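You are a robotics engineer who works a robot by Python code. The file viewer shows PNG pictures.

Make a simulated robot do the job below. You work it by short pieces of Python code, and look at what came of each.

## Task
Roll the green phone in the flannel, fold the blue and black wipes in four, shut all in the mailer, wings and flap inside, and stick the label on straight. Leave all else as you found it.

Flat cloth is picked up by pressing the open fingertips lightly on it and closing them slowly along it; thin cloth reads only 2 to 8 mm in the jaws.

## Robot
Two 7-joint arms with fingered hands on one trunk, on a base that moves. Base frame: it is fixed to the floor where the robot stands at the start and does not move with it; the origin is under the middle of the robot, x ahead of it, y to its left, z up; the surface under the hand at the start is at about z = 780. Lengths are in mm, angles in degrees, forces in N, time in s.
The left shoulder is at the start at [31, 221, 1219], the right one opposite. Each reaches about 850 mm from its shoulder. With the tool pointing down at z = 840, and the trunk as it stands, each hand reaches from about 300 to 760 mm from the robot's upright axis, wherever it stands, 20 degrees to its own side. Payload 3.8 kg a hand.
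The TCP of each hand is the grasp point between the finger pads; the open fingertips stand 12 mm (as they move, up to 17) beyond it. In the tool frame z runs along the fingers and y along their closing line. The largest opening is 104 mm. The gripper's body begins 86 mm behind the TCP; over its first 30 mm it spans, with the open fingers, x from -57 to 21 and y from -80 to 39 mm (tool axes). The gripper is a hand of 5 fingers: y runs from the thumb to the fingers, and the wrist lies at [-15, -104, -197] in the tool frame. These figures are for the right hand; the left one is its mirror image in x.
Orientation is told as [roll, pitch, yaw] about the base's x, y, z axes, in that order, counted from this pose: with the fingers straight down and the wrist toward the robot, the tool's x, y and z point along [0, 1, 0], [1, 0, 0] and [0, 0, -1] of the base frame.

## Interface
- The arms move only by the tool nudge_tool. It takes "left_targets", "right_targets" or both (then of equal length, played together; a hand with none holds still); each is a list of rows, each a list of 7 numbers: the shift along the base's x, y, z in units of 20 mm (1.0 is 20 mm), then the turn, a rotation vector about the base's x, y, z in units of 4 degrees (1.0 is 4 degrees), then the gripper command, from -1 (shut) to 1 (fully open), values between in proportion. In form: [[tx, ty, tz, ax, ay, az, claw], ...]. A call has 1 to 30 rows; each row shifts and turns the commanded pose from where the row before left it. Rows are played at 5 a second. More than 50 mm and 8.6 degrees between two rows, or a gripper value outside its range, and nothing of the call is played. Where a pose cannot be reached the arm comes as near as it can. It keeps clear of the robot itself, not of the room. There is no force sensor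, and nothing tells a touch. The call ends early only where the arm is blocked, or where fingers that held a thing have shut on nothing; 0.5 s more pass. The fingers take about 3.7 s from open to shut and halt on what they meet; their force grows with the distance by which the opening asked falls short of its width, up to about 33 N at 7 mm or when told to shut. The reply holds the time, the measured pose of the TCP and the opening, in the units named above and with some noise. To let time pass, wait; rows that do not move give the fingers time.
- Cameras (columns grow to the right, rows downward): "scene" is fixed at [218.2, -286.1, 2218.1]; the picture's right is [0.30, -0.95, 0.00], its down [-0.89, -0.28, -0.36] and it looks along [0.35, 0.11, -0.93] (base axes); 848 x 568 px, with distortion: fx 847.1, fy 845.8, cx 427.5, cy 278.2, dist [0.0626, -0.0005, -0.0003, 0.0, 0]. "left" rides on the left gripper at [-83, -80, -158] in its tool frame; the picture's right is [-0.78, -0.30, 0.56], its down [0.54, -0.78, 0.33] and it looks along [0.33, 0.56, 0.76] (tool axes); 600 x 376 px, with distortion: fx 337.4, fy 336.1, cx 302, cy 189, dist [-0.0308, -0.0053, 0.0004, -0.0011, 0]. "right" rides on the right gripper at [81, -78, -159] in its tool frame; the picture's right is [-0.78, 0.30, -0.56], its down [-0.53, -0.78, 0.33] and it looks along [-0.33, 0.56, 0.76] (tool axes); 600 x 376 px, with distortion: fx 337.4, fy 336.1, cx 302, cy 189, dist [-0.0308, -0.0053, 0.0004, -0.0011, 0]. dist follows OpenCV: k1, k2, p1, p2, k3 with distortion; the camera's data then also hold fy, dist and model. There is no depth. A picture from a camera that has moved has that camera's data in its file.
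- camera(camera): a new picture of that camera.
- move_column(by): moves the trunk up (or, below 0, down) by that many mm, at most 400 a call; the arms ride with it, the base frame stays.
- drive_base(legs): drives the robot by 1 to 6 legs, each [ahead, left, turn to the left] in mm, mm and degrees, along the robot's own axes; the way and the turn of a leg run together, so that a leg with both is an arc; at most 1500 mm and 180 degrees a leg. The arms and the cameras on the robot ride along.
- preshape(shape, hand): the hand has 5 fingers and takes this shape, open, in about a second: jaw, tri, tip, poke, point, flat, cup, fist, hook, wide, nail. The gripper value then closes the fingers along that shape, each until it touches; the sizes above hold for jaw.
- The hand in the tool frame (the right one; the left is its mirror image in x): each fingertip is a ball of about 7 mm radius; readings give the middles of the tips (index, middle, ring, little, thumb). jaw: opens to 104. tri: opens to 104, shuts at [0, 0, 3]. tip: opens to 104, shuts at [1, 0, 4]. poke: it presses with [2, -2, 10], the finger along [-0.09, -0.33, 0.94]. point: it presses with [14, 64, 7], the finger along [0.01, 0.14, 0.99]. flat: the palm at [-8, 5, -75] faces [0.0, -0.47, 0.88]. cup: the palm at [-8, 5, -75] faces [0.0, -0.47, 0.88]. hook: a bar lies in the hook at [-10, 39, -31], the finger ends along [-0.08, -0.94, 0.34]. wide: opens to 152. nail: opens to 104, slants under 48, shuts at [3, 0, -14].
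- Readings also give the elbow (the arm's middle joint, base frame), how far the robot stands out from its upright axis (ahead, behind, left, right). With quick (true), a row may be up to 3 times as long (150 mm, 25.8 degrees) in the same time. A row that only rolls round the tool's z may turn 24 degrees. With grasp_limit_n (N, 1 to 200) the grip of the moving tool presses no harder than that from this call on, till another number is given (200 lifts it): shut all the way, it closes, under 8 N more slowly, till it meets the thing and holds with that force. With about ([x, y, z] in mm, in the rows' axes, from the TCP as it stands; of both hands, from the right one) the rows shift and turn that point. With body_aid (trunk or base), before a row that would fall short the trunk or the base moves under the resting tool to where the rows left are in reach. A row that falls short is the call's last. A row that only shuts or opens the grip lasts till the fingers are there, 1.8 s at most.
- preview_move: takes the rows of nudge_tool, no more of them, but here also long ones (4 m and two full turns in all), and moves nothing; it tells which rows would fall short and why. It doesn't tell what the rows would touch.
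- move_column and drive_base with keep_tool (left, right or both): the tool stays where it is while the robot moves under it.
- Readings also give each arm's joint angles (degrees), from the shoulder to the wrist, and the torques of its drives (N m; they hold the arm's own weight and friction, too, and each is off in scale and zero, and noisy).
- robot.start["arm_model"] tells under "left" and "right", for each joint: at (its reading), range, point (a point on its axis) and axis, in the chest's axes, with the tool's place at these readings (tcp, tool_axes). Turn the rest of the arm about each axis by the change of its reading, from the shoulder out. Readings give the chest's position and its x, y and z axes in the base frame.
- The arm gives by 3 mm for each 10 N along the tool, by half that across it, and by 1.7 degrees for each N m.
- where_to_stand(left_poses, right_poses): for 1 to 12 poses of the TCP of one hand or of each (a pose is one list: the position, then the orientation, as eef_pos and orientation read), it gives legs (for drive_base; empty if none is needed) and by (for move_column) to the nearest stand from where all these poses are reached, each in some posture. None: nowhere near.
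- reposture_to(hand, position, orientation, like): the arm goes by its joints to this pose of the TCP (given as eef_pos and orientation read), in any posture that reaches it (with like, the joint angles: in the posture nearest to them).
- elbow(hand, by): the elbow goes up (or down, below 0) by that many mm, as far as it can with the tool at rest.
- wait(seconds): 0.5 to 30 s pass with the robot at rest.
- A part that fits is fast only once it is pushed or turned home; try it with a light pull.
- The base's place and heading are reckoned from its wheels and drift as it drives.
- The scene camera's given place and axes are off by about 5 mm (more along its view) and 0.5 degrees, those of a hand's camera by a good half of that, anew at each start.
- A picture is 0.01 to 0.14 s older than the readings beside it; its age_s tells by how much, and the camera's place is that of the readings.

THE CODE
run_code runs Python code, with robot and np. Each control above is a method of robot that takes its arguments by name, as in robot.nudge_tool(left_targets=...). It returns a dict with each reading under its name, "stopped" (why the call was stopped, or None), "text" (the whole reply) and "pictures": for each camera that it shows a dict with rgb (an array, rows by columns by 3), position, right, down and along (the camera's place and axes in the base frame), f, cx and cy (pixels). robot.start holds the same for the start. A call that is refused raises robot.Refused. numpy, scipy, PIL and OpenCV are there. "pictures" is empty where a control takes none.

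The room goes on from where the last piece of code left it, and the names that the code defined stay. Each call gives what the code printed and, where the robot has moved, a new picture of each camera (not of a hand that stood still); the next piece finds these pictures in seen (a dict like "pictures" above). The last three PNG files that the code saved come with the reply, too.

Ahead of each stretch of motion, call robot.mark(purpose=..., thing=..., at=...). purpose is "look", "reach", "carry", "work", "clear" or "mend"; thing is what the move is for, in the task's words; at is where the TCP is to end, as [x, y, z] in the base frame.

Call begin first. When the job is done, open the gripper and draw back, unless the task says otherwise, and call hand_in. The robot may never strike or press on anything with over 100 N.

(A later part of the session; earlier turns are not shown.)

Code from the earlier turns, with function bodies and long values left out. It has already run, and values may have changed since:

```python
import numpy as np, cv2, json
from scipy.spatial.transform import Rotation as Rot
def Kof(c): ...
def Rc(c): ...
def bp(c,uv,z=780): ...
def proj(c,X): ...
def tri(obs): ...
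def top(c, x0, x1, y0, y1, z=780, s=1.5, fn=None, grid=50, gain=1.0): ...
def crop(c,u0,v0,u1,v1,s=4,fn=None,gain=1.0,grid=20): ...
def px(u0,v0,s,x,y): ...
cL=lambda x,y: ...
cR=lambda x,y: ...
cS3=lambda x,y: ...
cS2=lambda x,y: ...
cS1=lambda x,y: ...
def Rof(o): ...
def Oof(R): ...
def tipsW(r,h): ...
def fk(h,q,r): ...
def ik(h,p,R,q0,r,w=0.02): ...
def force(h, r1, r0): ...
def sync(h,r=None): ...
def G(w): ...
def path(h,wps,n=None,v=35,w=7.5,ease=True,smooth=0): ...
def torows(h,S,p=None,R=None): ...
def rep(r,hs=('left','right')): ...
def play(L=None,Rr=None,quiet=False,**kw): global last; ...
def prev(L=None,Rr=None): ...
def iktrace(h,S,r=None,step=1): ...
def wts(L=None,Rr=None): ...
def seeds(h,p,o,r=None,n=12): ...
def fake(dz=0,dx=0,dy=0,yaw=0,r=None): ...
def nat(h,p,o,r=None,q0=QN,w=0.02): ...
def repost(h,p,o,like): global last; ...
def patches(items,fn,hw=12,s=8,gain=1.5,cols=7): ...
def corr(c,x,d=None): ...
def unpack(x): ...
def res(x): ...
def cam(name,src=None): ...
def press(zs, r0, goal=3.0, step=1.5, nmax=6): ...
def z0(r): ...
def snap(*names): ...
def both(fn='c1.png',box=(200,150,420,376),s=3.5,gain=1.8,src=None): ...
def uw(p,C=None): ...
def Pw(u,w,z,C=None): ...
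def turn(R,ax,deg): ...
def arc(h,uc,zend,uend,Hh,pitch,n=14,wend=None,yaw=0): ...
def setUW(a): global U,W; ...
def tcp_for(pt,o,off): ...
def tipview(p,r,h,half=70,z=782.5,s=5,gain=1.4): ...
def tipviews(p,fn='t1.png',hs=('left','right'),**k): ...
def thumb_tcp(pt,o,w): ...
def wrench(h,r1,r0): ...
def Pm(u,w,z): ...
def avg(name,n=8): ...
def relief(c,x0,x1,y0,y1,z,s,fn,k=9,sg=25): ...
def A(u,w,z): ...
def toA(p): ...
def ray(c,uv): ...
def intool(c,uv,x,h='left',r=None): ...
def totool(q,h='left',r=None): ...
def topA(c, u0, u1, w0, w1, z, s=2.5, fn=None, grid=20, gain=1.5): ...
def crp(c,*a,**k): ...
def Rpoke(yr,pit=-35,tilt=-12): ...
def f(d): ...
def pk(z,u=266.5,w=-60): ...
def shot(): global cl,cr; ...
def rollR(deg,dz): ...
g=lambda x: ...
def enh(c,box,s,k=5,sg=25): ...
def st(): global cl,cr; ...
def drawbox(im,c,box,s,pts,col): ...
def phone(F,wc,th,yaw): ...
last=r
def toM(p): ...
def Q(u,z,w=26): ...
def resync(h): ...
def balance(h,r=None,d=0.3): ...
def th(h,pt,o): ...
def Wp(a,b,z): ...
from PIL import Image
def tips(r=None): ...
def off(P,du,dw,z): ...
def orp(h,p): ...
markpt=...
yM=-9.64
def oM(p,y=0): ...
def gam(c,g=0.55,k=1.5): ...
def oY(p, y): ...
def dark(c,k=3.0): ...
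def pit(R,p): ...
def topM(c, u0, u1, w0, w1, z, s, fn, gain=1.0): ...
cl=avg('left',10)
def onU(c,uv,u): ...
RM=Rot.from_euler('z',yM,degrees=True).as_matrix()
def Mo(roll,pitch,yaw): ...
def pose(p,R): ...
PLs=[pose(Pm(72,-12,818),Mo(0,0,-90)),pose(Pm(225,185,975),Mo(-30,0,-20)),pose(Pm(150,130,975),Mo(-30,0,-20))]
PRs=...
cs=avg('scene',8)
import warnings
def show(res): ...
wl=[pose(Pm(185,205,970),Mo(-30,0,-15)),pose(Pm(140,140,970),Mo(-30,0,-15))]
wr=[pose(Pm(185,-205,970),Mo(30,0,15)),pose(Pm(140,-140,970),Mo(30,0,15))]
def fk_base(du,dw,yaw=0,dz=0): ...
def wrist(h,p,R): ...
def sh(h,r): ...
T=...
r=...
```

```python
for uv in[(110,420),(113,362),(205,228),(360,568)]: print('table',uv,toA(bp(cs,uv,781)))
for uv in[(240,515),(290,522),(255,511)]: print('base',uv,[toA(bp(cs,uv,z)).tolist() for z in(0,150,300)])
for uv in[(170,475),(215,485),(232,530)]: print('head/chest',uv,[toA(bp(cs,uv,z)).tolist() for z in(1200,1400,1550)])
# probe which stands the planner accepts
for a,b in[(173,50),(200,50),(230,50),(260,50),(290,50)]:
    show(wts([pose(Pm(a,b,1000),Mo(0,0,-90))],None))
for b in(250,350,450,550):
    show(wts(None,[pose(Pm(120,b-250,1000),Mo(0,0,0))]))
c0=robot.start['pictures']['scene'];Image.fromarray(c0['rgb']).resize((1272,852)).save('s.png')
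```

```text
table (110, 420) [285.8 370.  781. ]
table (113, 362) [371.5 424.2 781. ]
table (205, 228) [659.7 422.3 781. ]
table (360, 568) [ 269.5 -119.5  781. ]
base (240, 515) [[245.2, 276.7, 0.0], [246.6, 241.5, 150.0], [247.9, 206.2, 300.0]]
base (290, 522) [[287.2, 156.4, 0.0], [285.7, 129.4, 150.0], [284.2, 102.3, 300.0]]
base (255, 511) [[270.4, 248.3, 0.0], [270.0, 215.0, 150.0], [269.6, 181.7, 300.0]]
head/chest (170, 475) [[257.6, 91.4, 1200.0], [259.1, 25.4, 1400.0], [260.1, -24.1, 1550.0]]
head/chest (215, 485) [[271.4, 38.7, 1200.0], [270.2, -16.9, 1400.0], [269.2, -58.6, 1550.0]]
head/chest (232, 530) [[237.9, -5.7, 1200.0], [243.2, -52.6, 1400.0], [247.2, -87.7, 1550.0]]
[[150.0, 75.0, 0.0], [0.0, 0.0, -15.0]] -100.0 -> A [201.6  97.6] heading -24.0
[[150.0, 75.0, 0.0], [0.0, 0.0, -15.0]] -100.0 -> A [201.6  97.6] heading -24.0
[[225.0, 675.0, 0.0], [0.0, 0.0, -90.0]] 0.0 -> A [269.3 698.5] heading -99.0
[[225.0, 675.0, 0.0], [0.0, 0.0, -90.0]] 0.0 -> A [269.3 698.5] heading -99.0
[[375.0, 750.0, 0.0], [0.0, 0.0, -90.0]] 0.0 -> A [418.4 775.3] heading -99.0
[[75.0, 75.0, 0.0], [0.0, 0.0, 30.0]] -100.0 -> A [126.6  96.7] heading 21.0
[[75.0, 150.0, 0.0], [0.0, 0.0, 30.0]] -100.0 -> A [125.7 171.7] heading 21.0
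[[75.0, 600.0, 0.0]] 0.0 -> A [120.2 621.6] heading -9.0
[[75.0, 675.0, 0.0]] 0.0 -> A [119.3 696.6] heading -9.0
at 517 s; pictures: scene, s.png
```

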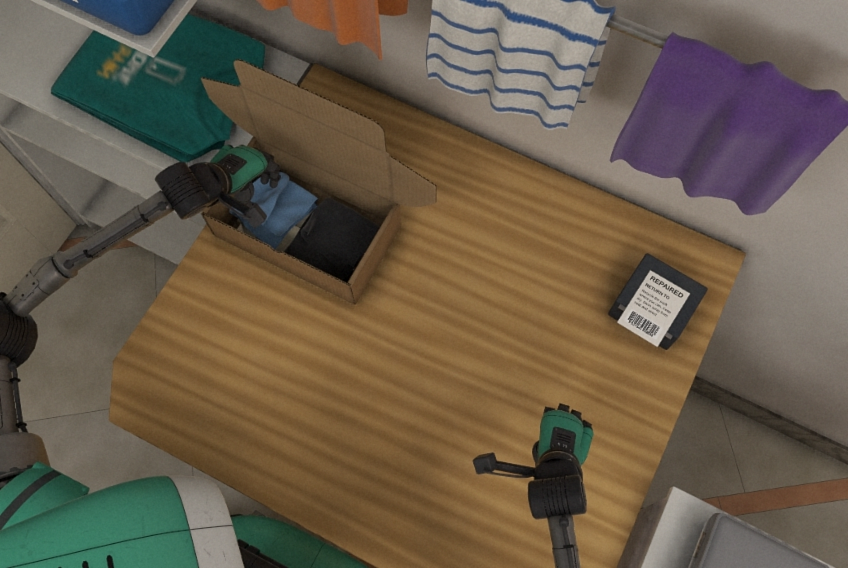

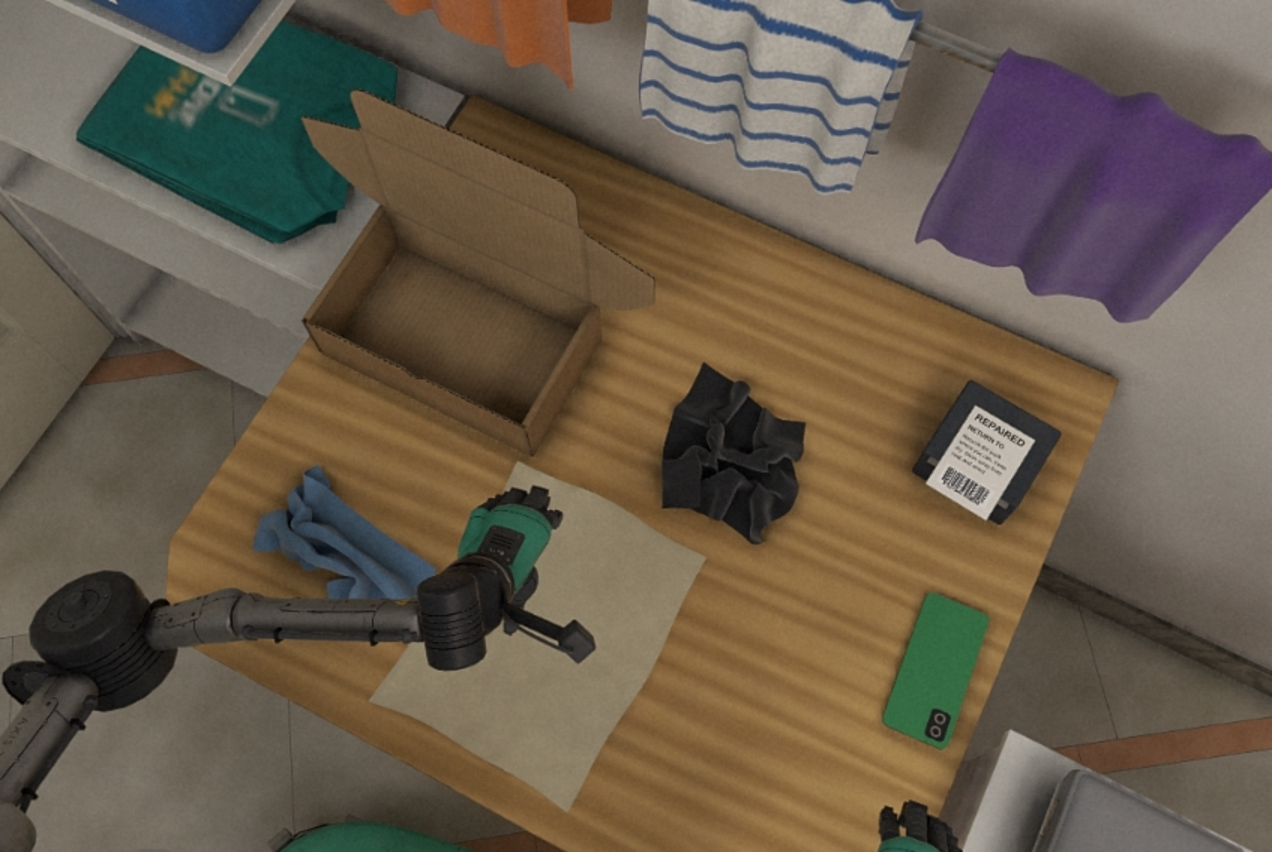

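```python
for u in(760,800,840,880,920,960):
    for z in(1000,1200):
        print(u,z,end=' ');show(wts([pose(A(u,300,z),Mo(0,0,0))],[pose(A(u,-100,z),Mo(0,0,0))]))
```

```text
760 1000 [[75.0, 0.0, 0.0]] 0.0 -> A [127.5  21.7] heading -9.0
760 1200 [[150.0, 75.0, 0.0]] -100.0 -> A [201.6  97.6] heading -9.0
800 1000 [[150.0, 0.0, 0.0]] -100.0 -> A [202.5  22.6] heading -9.0
800 1200 [[150.0, 75.0, 0.0]] -100.0 -> A [201.6  97.6] heading -9.0
840 1000 [[150.0, 0.0, 0.0]] -100.0 -> A [202.5  22.6] heading -9.0
840 1200 None
880 1000 [[150.0, 75.0, 0.0]] -100.0 -> A [201.6  97.6] heading -9.0
880 1200 None
920 1000 [[150.0, 75.0, 0.0]] -100.0 -> A [201.6  97.6] heading -9.0
920 1200 None
960 1000 [[150.0, 75.0, 0.0]] -100.0 -> A [201.6  97.6] heading -9.0
960 1200 None
at 517 s; pictures: scene
```

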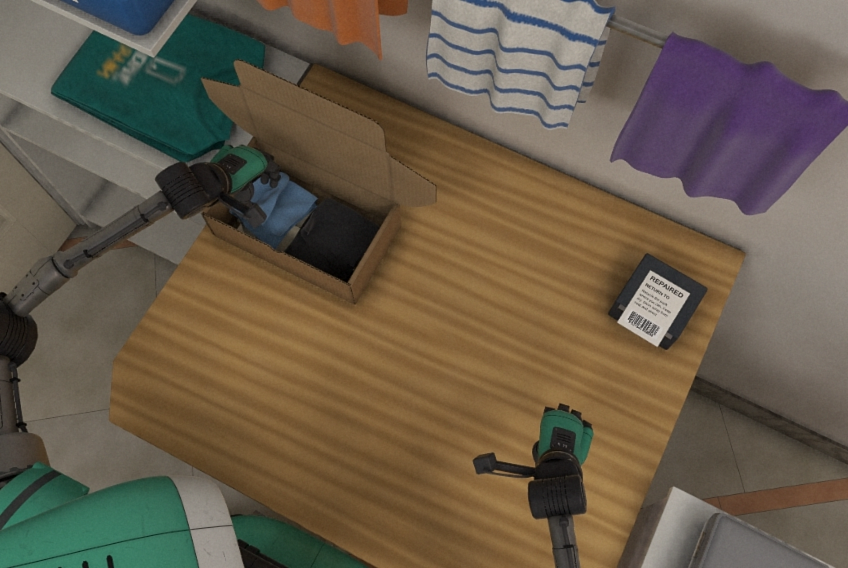

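```python
robot.mark(purpose='reach',thing='mailer',at=list(map(float,last['left_eef_pos'])))
r=robot.move_column(by=-100,keep_tool='both');last=r;print(r['stopped'],r['chest position'],r['left_eef_pos'],r['right_eef_pos'],r['left_joint angles'],r['right_joint angles'])
if not r['stopped']:
    r=robot.drive_base(legs=[[140,80,0]],keep_tool='left');last=r
print(r['text'])
```

```text
None [121.9, 2.1, 1003.3] [746.3, 170.2, 950.8] [502.0, -388.7, 886.7] [108.2, 54.0, -62.3, 93.1, 67.2, -84.0, 34.0] [51.3, 96.4, -16.5, 125.0, 87.3, -65.1, 26.2]
t: 523.6
left_eef_pos: [741.7, 169.2, 949.2]
left_orientation: [0.1, -2.2, -9.6]
left_gripper_width: 34.7
left_shape: tri
left_fingertips: [[-8.7, 24.1, 4.3], [6.4, 24.8, 3.6], [24.9, -6.8, -55.4], [35.8, -7.9, -62.3], [-0.2, -25.5, 2.9]]
left_joint angles: [108.3, 60.8, -59.3, 125.4, 71.5, -95.6, 57.9]
left_joint torques: [13.79, -0.1, 8.94, -1.86, -0.88, 0.57, -0.09]
left_elbow: [540.1, 484.1, 1000.9]
right_eef_pos: [647.9, -333.5, 885.0]
right_orientation: [-0.2, -0.2, 0.5]
right_gripper_width: 40.1
right_shape: jaw
right_fingertips: [[5.8, 26.6, 3.7], [-11.1, 27.2, 4.3], [-27.9, 27.7, 1.0], [-43.2, 29.6, -11.5], [-0.2, -27.7, 2.4]]
right_joint angles: [51.1, 96.3, -16.7, 124.9, 87.1, -65.0, 26.2]
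right_joint torques: [6.59, 9.6, 6.67, -0.82, -0.31, 0.69, -0.1]
right_elbow: [236.9, -456.1, 1025.0]
trunk travel left (down, up): [-91.0, 365.0]
robot x, y, heading: [196.9, 66.3, -9.3]
stands out: [580.0, 370.0, 540.0, 580.0]
chest position: [267.8, 57.6, 1003.5]
chest axes: [[0.929, -0.1468, -0.3398], [0.1561, 0.9877, 0.0001], [0.3356, -0.0531, 0.9405]]
at 524 s; pictures: scene, right, left
```

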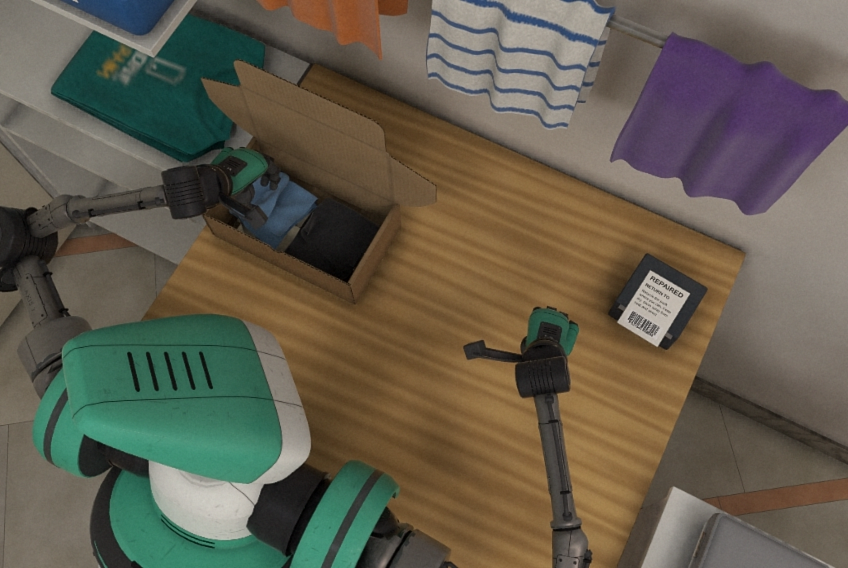

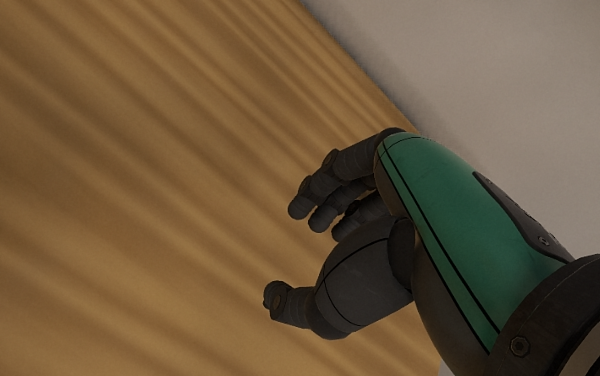

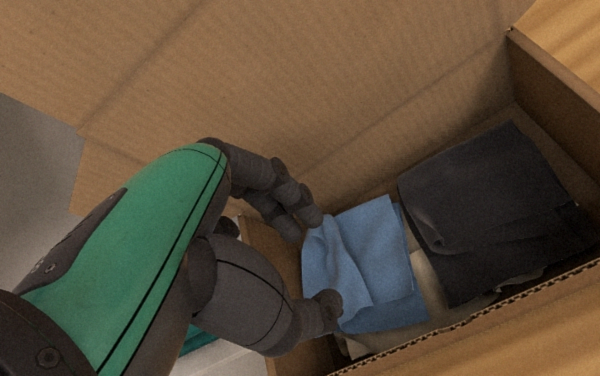

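```python
cl_old=cl;cl=avg('left',10);cs=avg('scene',12)
import cv2
def g8(c): return cv2.cvtColor(np.clip(c['rgb']*1.5,0,255).astype(np.uint8),cv2.COLOR_RGB2GRAY)
feat={'hingeR':((516,34),875),'blue crest':((391,199),797),'black crestR':((515,126),800),'blue corner':((432,325),794),'notch':((480,319),875),'wall':((590,270),875),'floor corner':((518,107),785),'hingeL':((241,219),872)}
p0=np.array([v[0] for v in feat.values()],np.float32)
p1,stt,err=cv2.calcOpticalFlowPyrLK(g8(cl_old),g8(cl),p0,None,winSize=(21,21),maxLevel=2)
for (k,(uv,z)),q in zip(feat.items(),p1):
    a=bp(cl_old,uv,z);b=bp(cl,q,z);print(k,q.round(1),(b-a).round(1),toM(a),toM(b))
# the two hands as seen by the scene camera
sync('left');sync('right')
pts=[*tipsW(last,'left')[[0,1,4]],np.array(cl['position'])];pts2=[*tipsW(last,'right')[[0,1,4]],np.array(avg('right',1)['position'])]
markpt(cs,pts,(190,130,330,260),7,'a.png',1.8);markpt(cs,pts2,(450,280,600,400),6,'b.png',1.8)
```

```text
hingeR [512.6  28.6] [ 0.2 -1.3  0. ] [ 163.7 -148.6  875. ] [ 164.1 -149.8  875. ]
blue crest [388.4 194.9] [0.1 0.1 0. ] [141.8   6.8 797. ] [141.9   7.  797. ]
black crestR [512.4 120.8] [ 0.2 -1.2  0. ] [ 138.  -122.6  800. ] [ 138.4 -123.8  800. ]
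blue corner [427.6 320.1] [-0.2  1.   0. ] [ 19.3  27.3 794. ] [ 19.   28.3 794. ]
notch [475.6 313.9] [-1.5 -0.2  0. ] [ -1.  -18.1 875. ] [ -2.4 -18.5 875. ]
wall [585.1 264.7] [-1.4 -0.5  0. ] [ -1.1 -81.2 875. ] [ -2.5 -81.9 875. ]
floor corner [515.3 102.4] [ 0.1 -0.7  0. ] [ 162.1 -140.1  785. ] [ 162.3 -140.8  785. ]
hingeL [238.8 216.3] [-0.5  1.7  0. ] [171.7 141.4 872. ] [170.8 143.  872. ]
at 524 s; pictures: a.png, b.png
```

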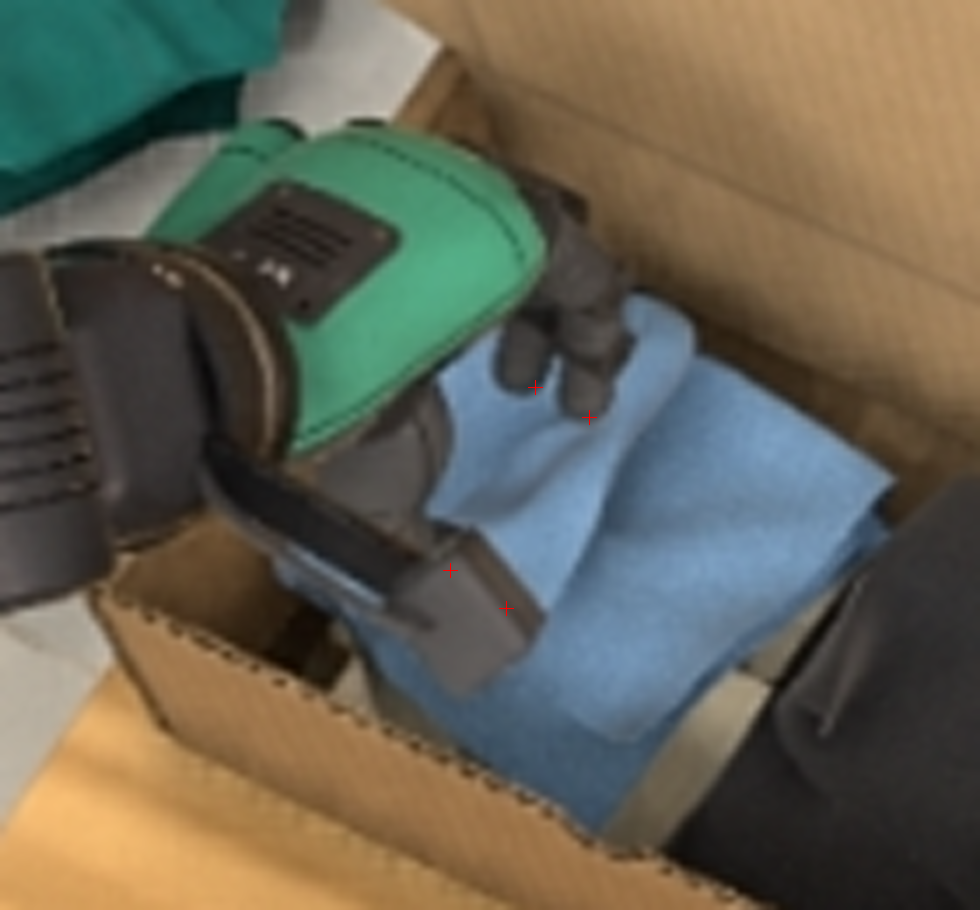

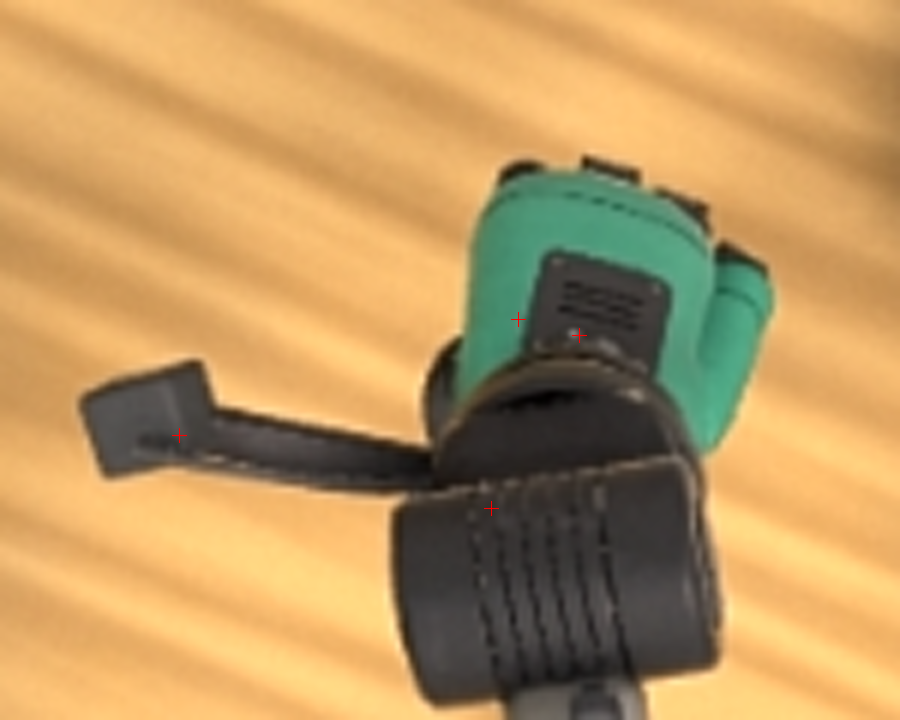

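```python
for n,b,a in[('tube tip',(441,246),(308,234))]:
    X,e=tri([(cs,a),(cl,b)]);print(n,toM(X),e)
L=path('left',[(Pm(62,15,935),Mo(0,0,-45),G(32),7),(Pm(76,-9,872),Mo(0,0,-90),None,7)],smooth=1)
L2=[[Pm(76,-9,820),Mo(0,0,-90),0],[Pm(36,-5,820),Mo(0,0,-90),0]]
r=prev(L+L2,None)
if 'every row' in r['text']:
    robot.mark(purpose='mend',thing='black wipe',at=Pm(76,-9,820).tolist())
    r=play(L)
    cl2=avg('left',10);crp(gam(cl2,0.5,1.6),240,60,600,376,2.8,'a.png',1)
```

```text
tube tip [ 71.  -13.  799.7] [2.4, 2.4]
every row is in reach
left fingertips at the last pose, as now bent (base frame): [[711.0, 105.0, 816.0], [728.0, 102.0, 816.0], [750.0, 131.0, 875.0], [761.0, 130.0, 882.0], [728.0, 154.0, 817.0]]
left [763.4, 118.5, 871.4] [0.1, 0.2, -99.8] w 32.4 err [ 0.3  0.4 -0.6] q [94, 48, -57, 94, 108, -87, -45]
at 527 s; pictures: scene, left, a.png
```

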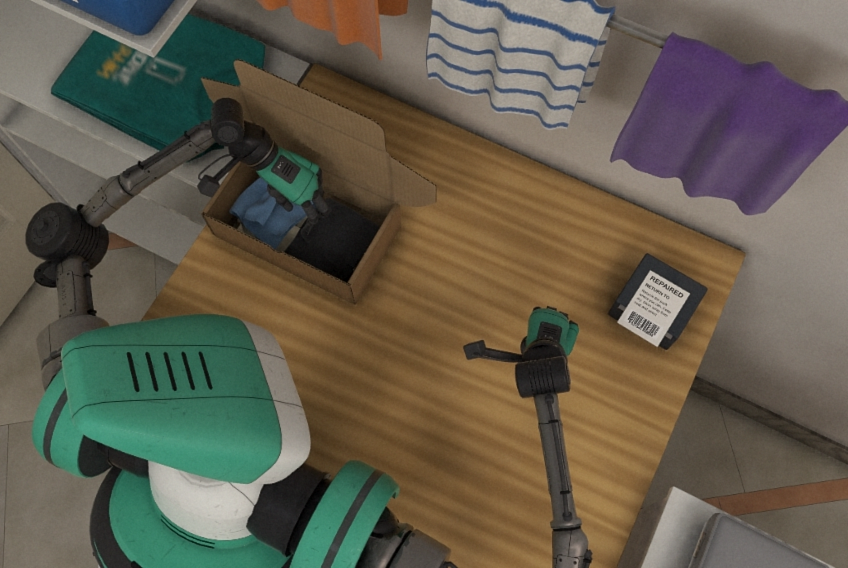

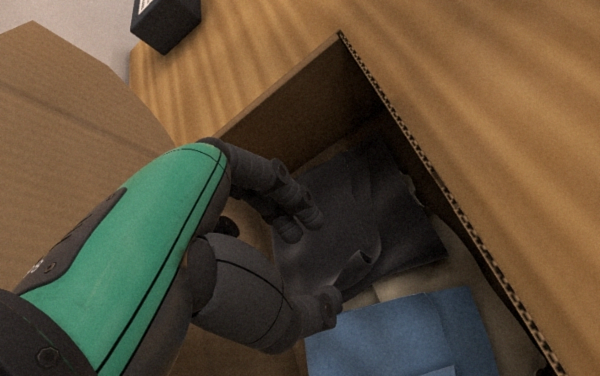

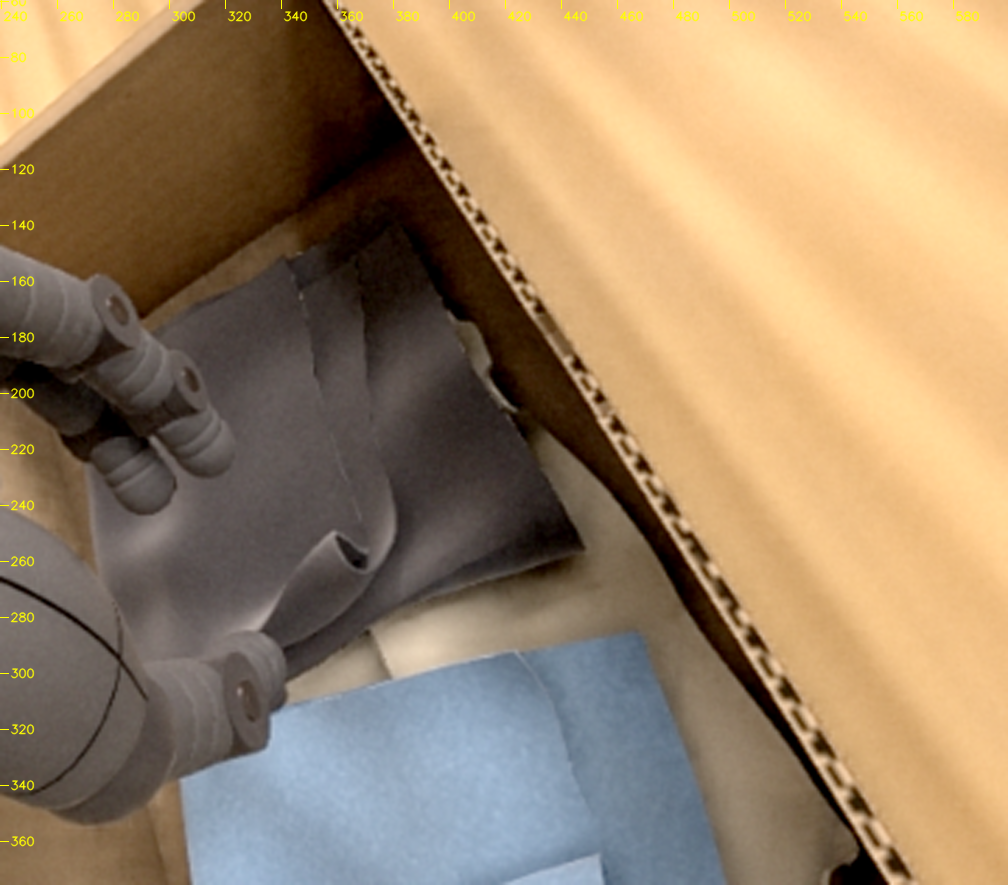

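```python
crp(gam(cl,0.5,1.6),390,180,500,330,6,'a.png',1);crp(gam(cl2,0.5,1.6),310,200,480,320,6,'b.png',1)
for n,a,b in[('tube tip',(441,245),(360,249)),('low fold end',(451,306),(448,256)),('blue 2nd corner',(427.6,320),(468,285)),('blue top corner',(413,290),(425,292))]:
    X,e=tri([(cl,a),(cl2,b)]);print(n,toM(X),e)
```

```text
tube tip [ 60.1 -16.6 829.7] [0.9, 0.9]
low fold end [ 19.5   4.6 798. ] [1.3, 1.3]
blue 2nd corner [ 17.1  26.5 801.6] [0.7, 0.7]
blue top corner [ 39.4  22.5 818.6] [1.0, 1.0]
at 527 s; pictures: a.png, b.png
```

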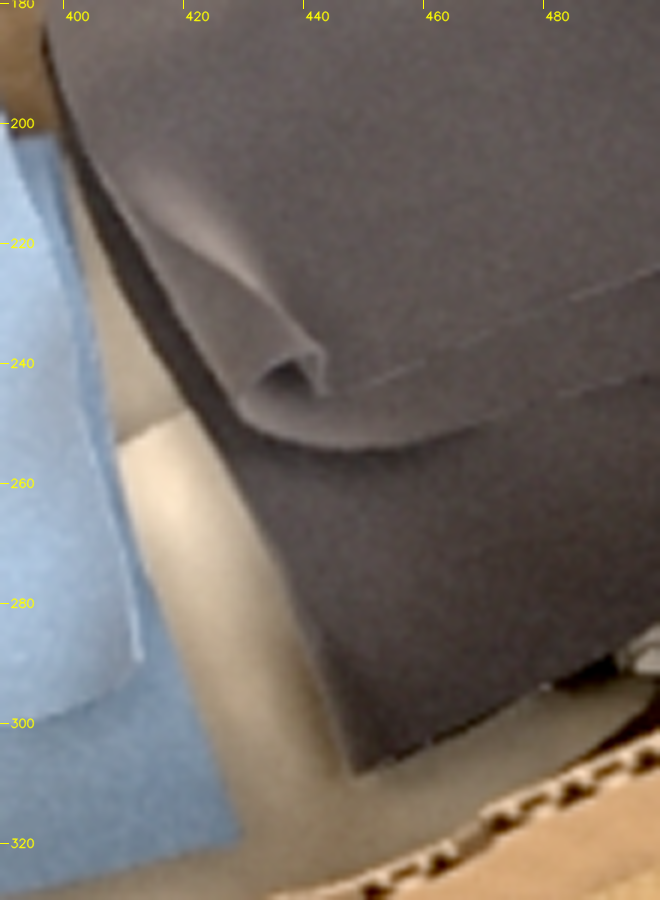

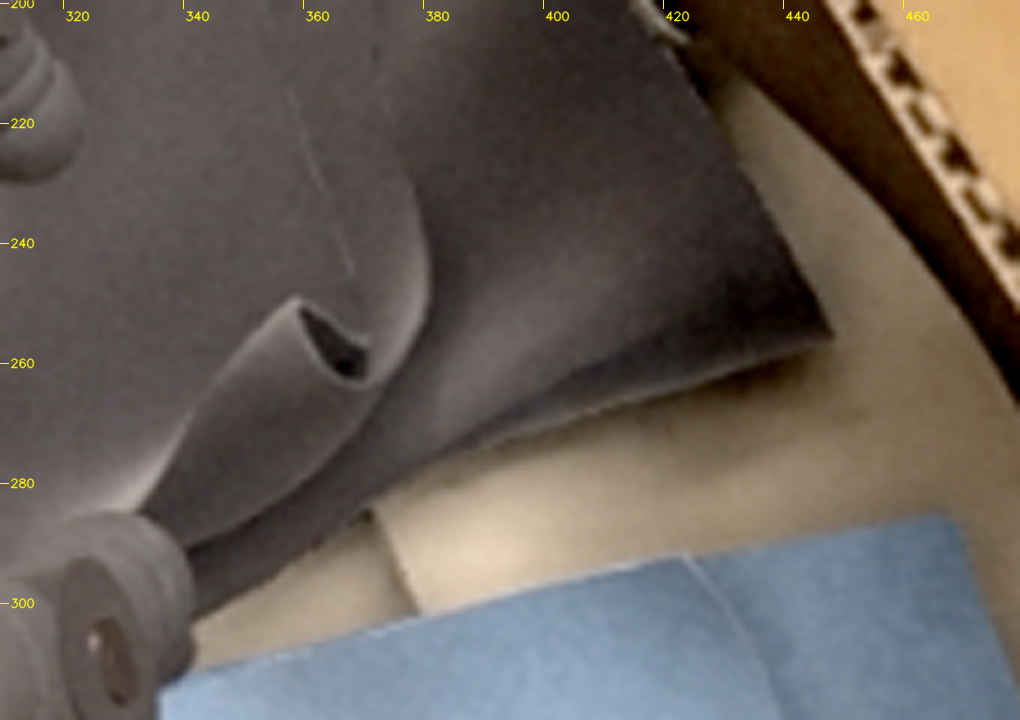

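```python
X,e=tri([(cl,(443,238)),(cl2,(359,249))]);print(toM(X),e);X,e=tri([(cl,(429,247)),(cl2,(369,264))]);print(toM(X),e)
r=play(path('left',[(Pm(72,-12,840),None,G(25),3),(Pm(72,-12,822),None,None,2)]),quiet=True)
cl3=avg('left',4);crp(gam(cl3,0.5,1.6),240,140,480,376,3.5,'b.png',1)
r=play(path('left',[(None,None,G(6),4),(None,None,-1,2),(None,None,None,1)]),grasp_limit_n=10);tips()
cl3=avg('left',6);crp(gam(cl3,0.5,1.6),240,60,600,376,2.8,'a.png',1)
```

```text
[ 65.  -20.1 822.5] [0.9, 0.9]
[ 62.6  -6.9 824.7] [1.3, 1.3]
left [759.1, 115.2, 822.1] [0.1, 0.1, -99.6] w 5.7 err [ 0.4 -0.6  0.1] q [88, 49, -58, 97, 105, -82, -47]
left w5.7 z822.1 o[0.1, 0.1, -99.6] i[6.8 2.7] m[5.8 2. ] t[-2.5 -0.7] zW i819.4 m820.1 t822.8
right w40.1 z885.2 o[-0.2, -0.2, 0.5] i[26.6  3.7] m[27.2  4.3] t[-27.7   2.4] zW i881.6 m881.0 t882.7
at 531 s; pictures: scene, left, b.png, a.png
```

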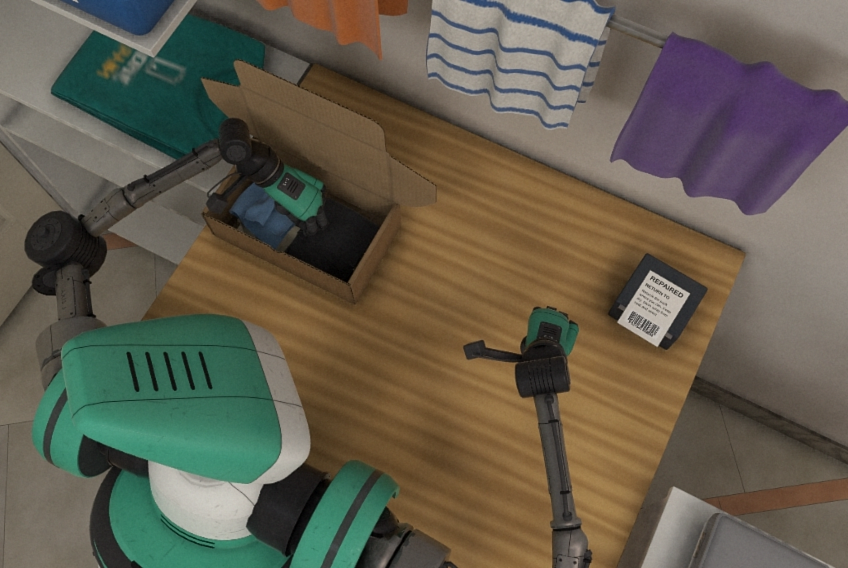

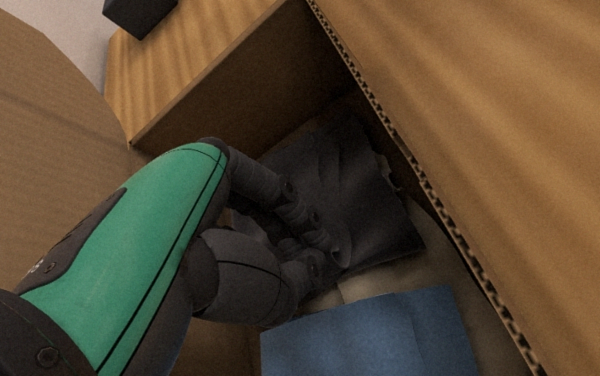

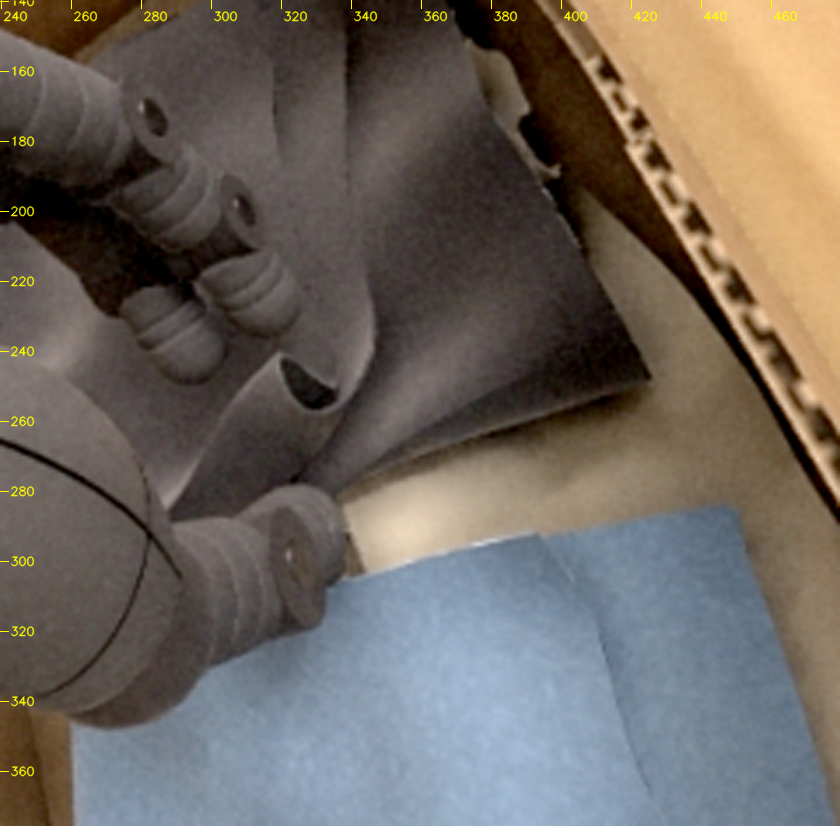

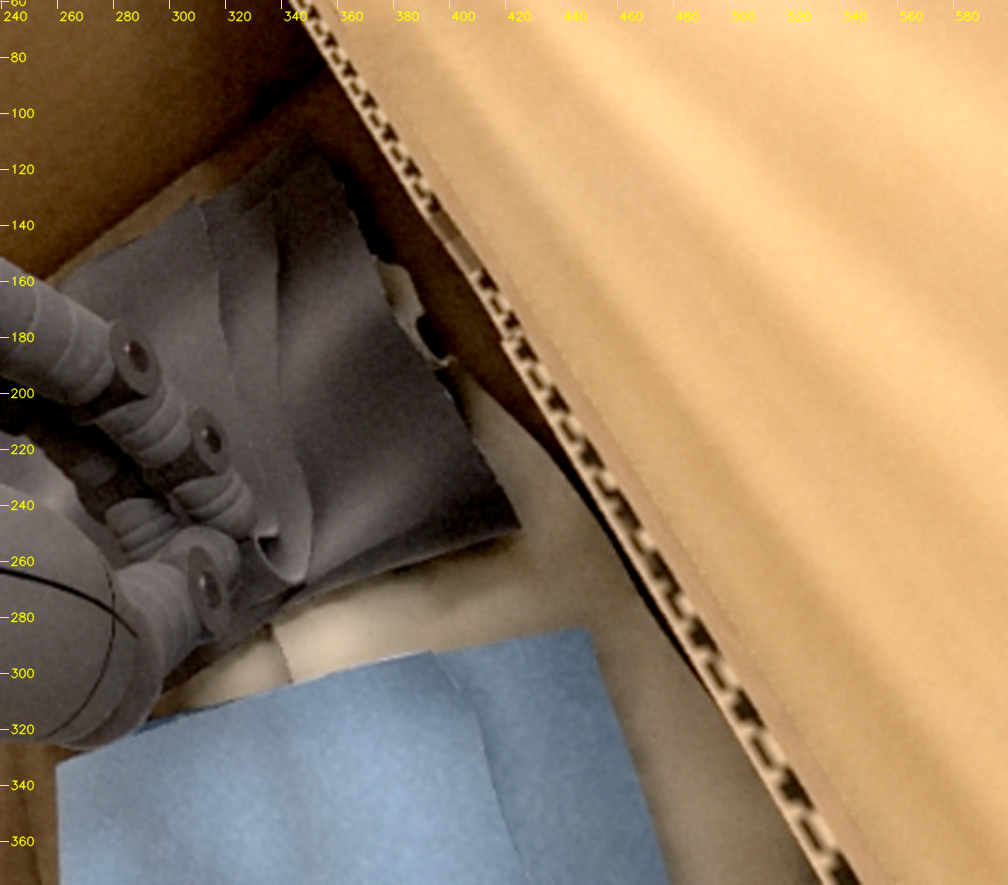

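```python
R9=RM@Rof([0,5,-90])
r=play(path('left',[(Pm(73,-13,824),R9,G(27),5),(Pm(73,-13,813),None,None,2)]),quiet=True)
cl3=avg('left',4);crp(gam(cl3,0.5,1.6),240,140,480,376,3.5,'b.png',1)
r=play(path('left',[(None,None,G(6),5),(None,None,-1,2),(None,None,None,1)]),grasp_limit_n=10);tips()
cl3=avg('left',6);crp(gam(cl3,0.5,1.6),240,60,600,376,2.8,'a.png',1)
```

```text
left [759.8, 114.0, 813.1] [0.0, 4.8, -99.6] w 6.4 err [ 0.3 -0.7  0.1] q [90, 48, -60, 97, 101, -84, -44]
left w6.4 z813.1 o[0.0, 4.8, -99.6] i[10.4  2.9] m[10.4  3.5] t[-4.1  1.2] zW i809.3 m808.7 t812.2
right w40.1 z885.2 o[-0.2, -0.2, 0.5] i[26.6  3.7] m[27.2  4.3] t[-27.7   2.4] zW i881.6 m881.0 t882.7
at 536 s; pictures: scene, left, b.png, a.png
```

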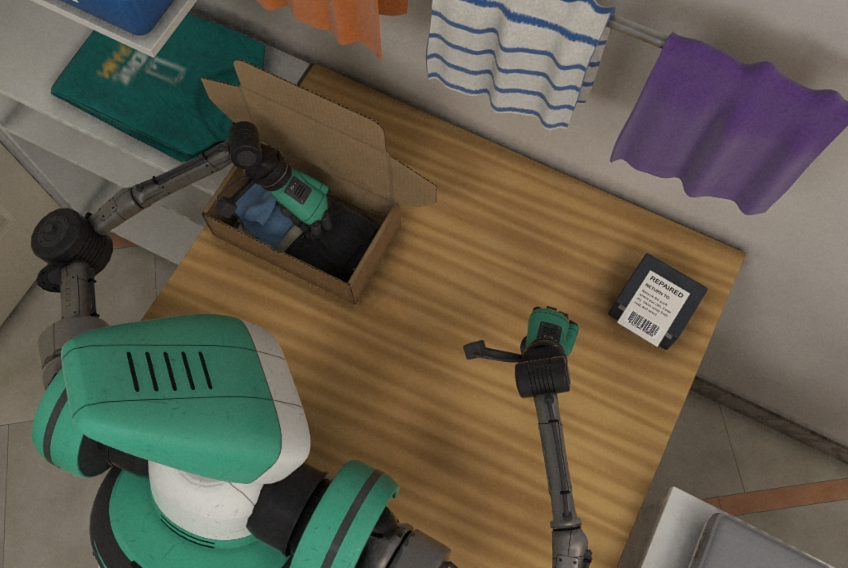

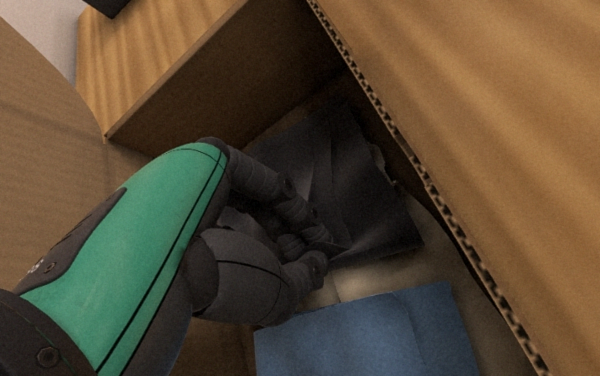

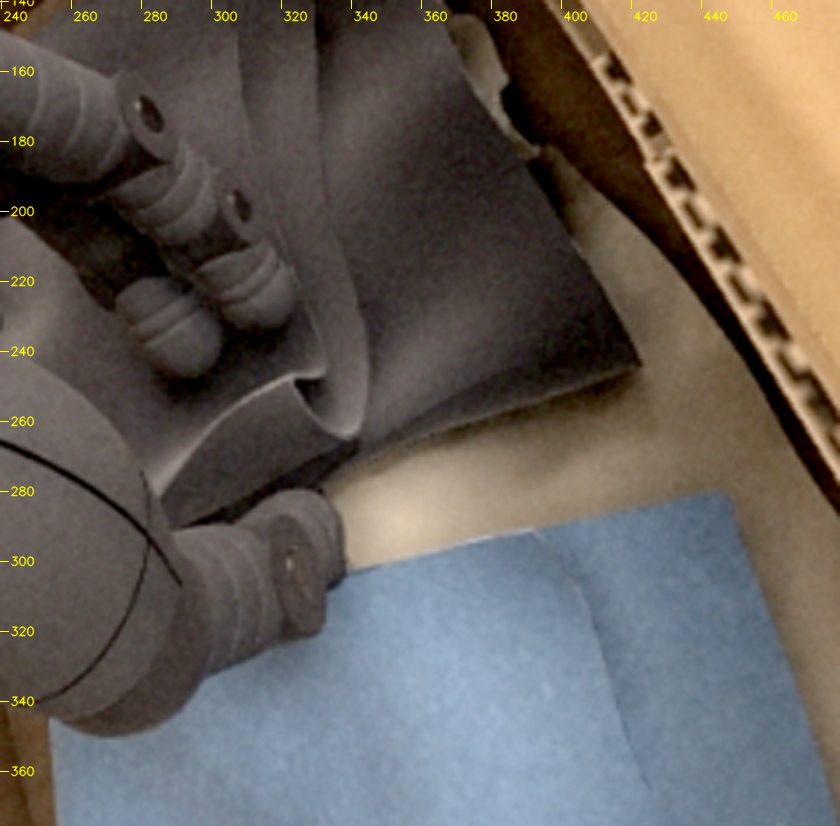

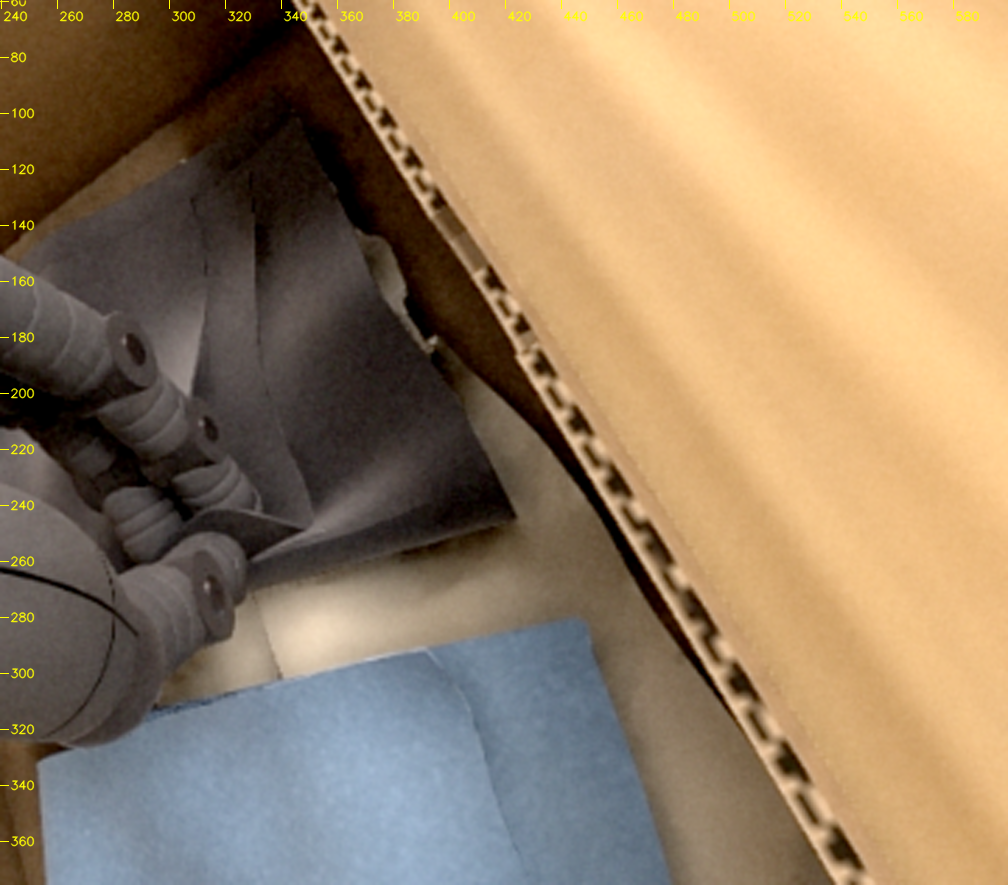

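```python
topM(gam(cl3,0.5,1.6),-10,190,-160,80,802,3.5,'t0.png')
r=play(path('left',[(Pm(73,-11,832),None,None,3),(Pm(55,-7,834),None,None,4)]));tips()
cl3=avg('left',6);crp(gam(cl3,0.5,1.6),240,60,600,376,2.8,'a.png',1)
topM(gam(cl3,0.5,1.6),-10,190,-160,80,802,3.5,'t1.png')
```

```text
left [742.9, 123.0, 833.8] [0.1, 4.8, -99.5] w 5.9 err [ 0.1 -0.6 -0.2] q [91, 51, -59, 101, 103, -84, -42]
left w5.9 z833.8 o[0.1, 4.8, -99.5] i[8.5 3.3] m[10.5  2.8] t[-4.1  1.2] zW i829.8 m830.1 t832.9
right w40.1 z885.2 o[-0.2, -0.2, 0.5] i[26.6  3.7] m[27.2  4.3] t[-27.7   2.4] zW i881.6 m881.0 t882.7
at 538 s; pictures: scene, left, t0.png, a.png, t1.png
```

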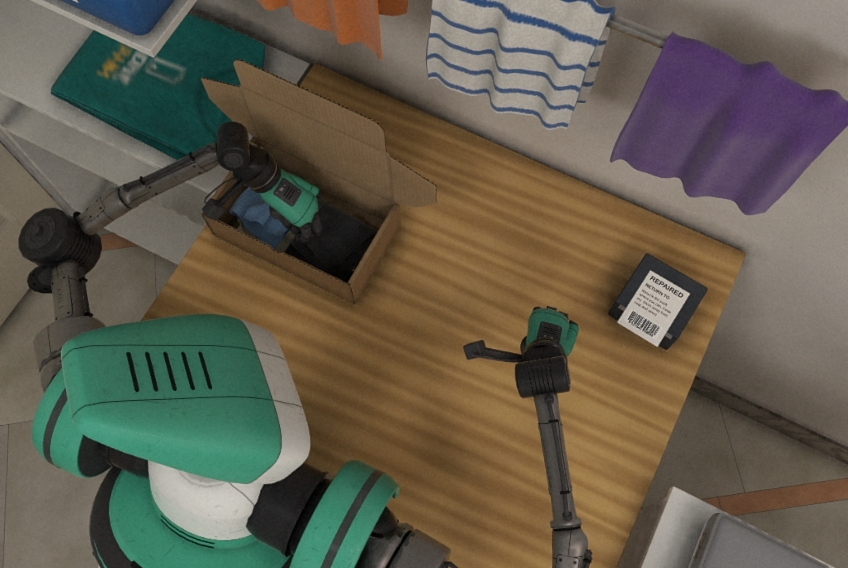

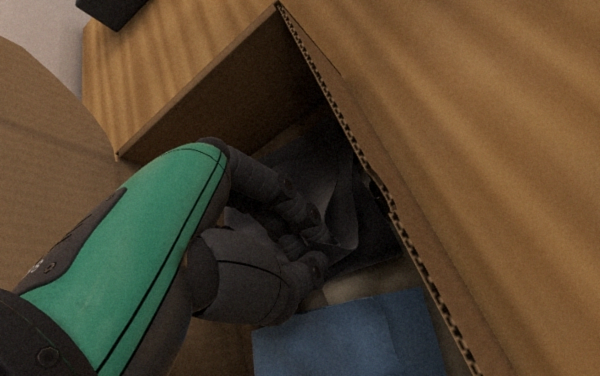

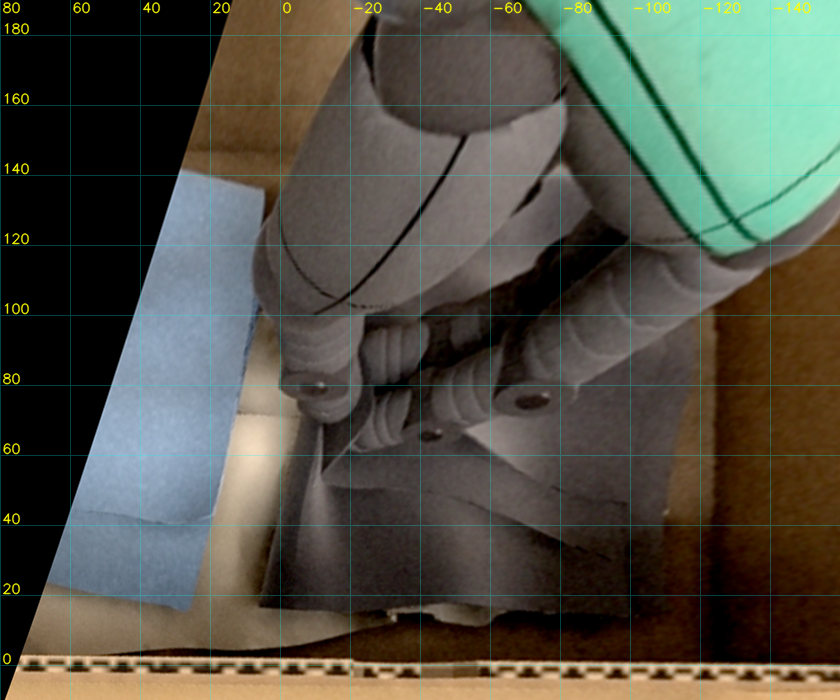

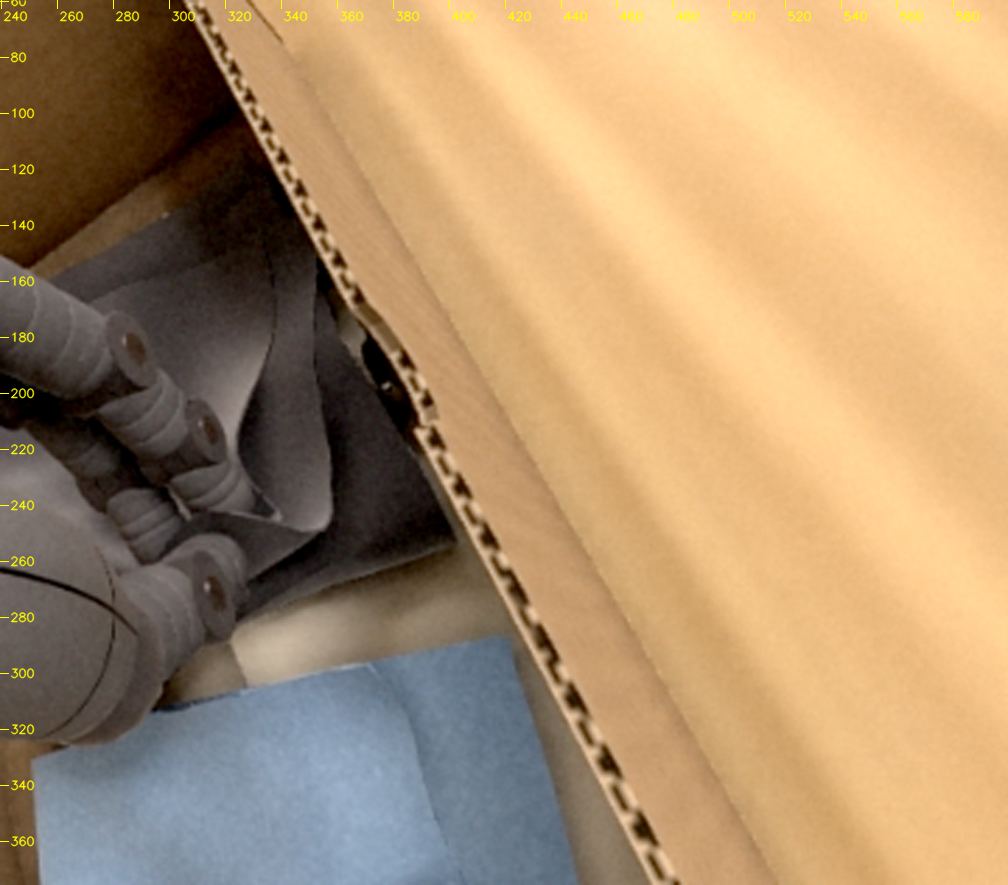

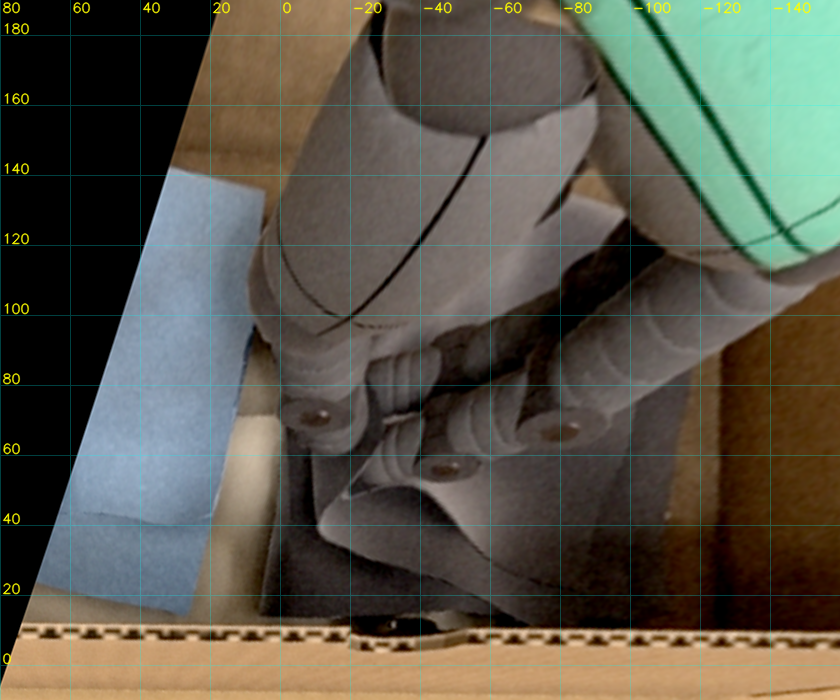

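```python
r=play(path('left',[(Pm(47,-12,826),None,None,2),(Pm(42,-15,814),None,None,3)]));tips()
cl3=avg('left',6);cs=avg('scene',10);crp(gam(cl3,0.5,1.6),240,60,600,376,2.8,'a.png',1)
topM(gam(cs,0.5,1.8),-10,190,-160,80,802,3.5,'t1.png')
```

```text
left [728.6, 118.2, 814.3] [0.0, 4.8, -99.5] w 5.9 err [0.  0.3 0.3] q [89, 52, -60, 105, 102, -82, -41]
left w5.9 z814.3 o[0.0, 4.8, -99.5] i[8.5 3.3] m[10.5  2.8] t[-4.1  1.2] zW i810.3 m810.6 t813.4
right w40.1 z885.1 o[-0.2, -0.2, 0.5] i[26.6  3.7] m[27.2  4.3] t[-27.7   2.4] zW i881.5 m880.9 t882.6
at 539 s; pictures: scene, left, a.png, t1.png
```

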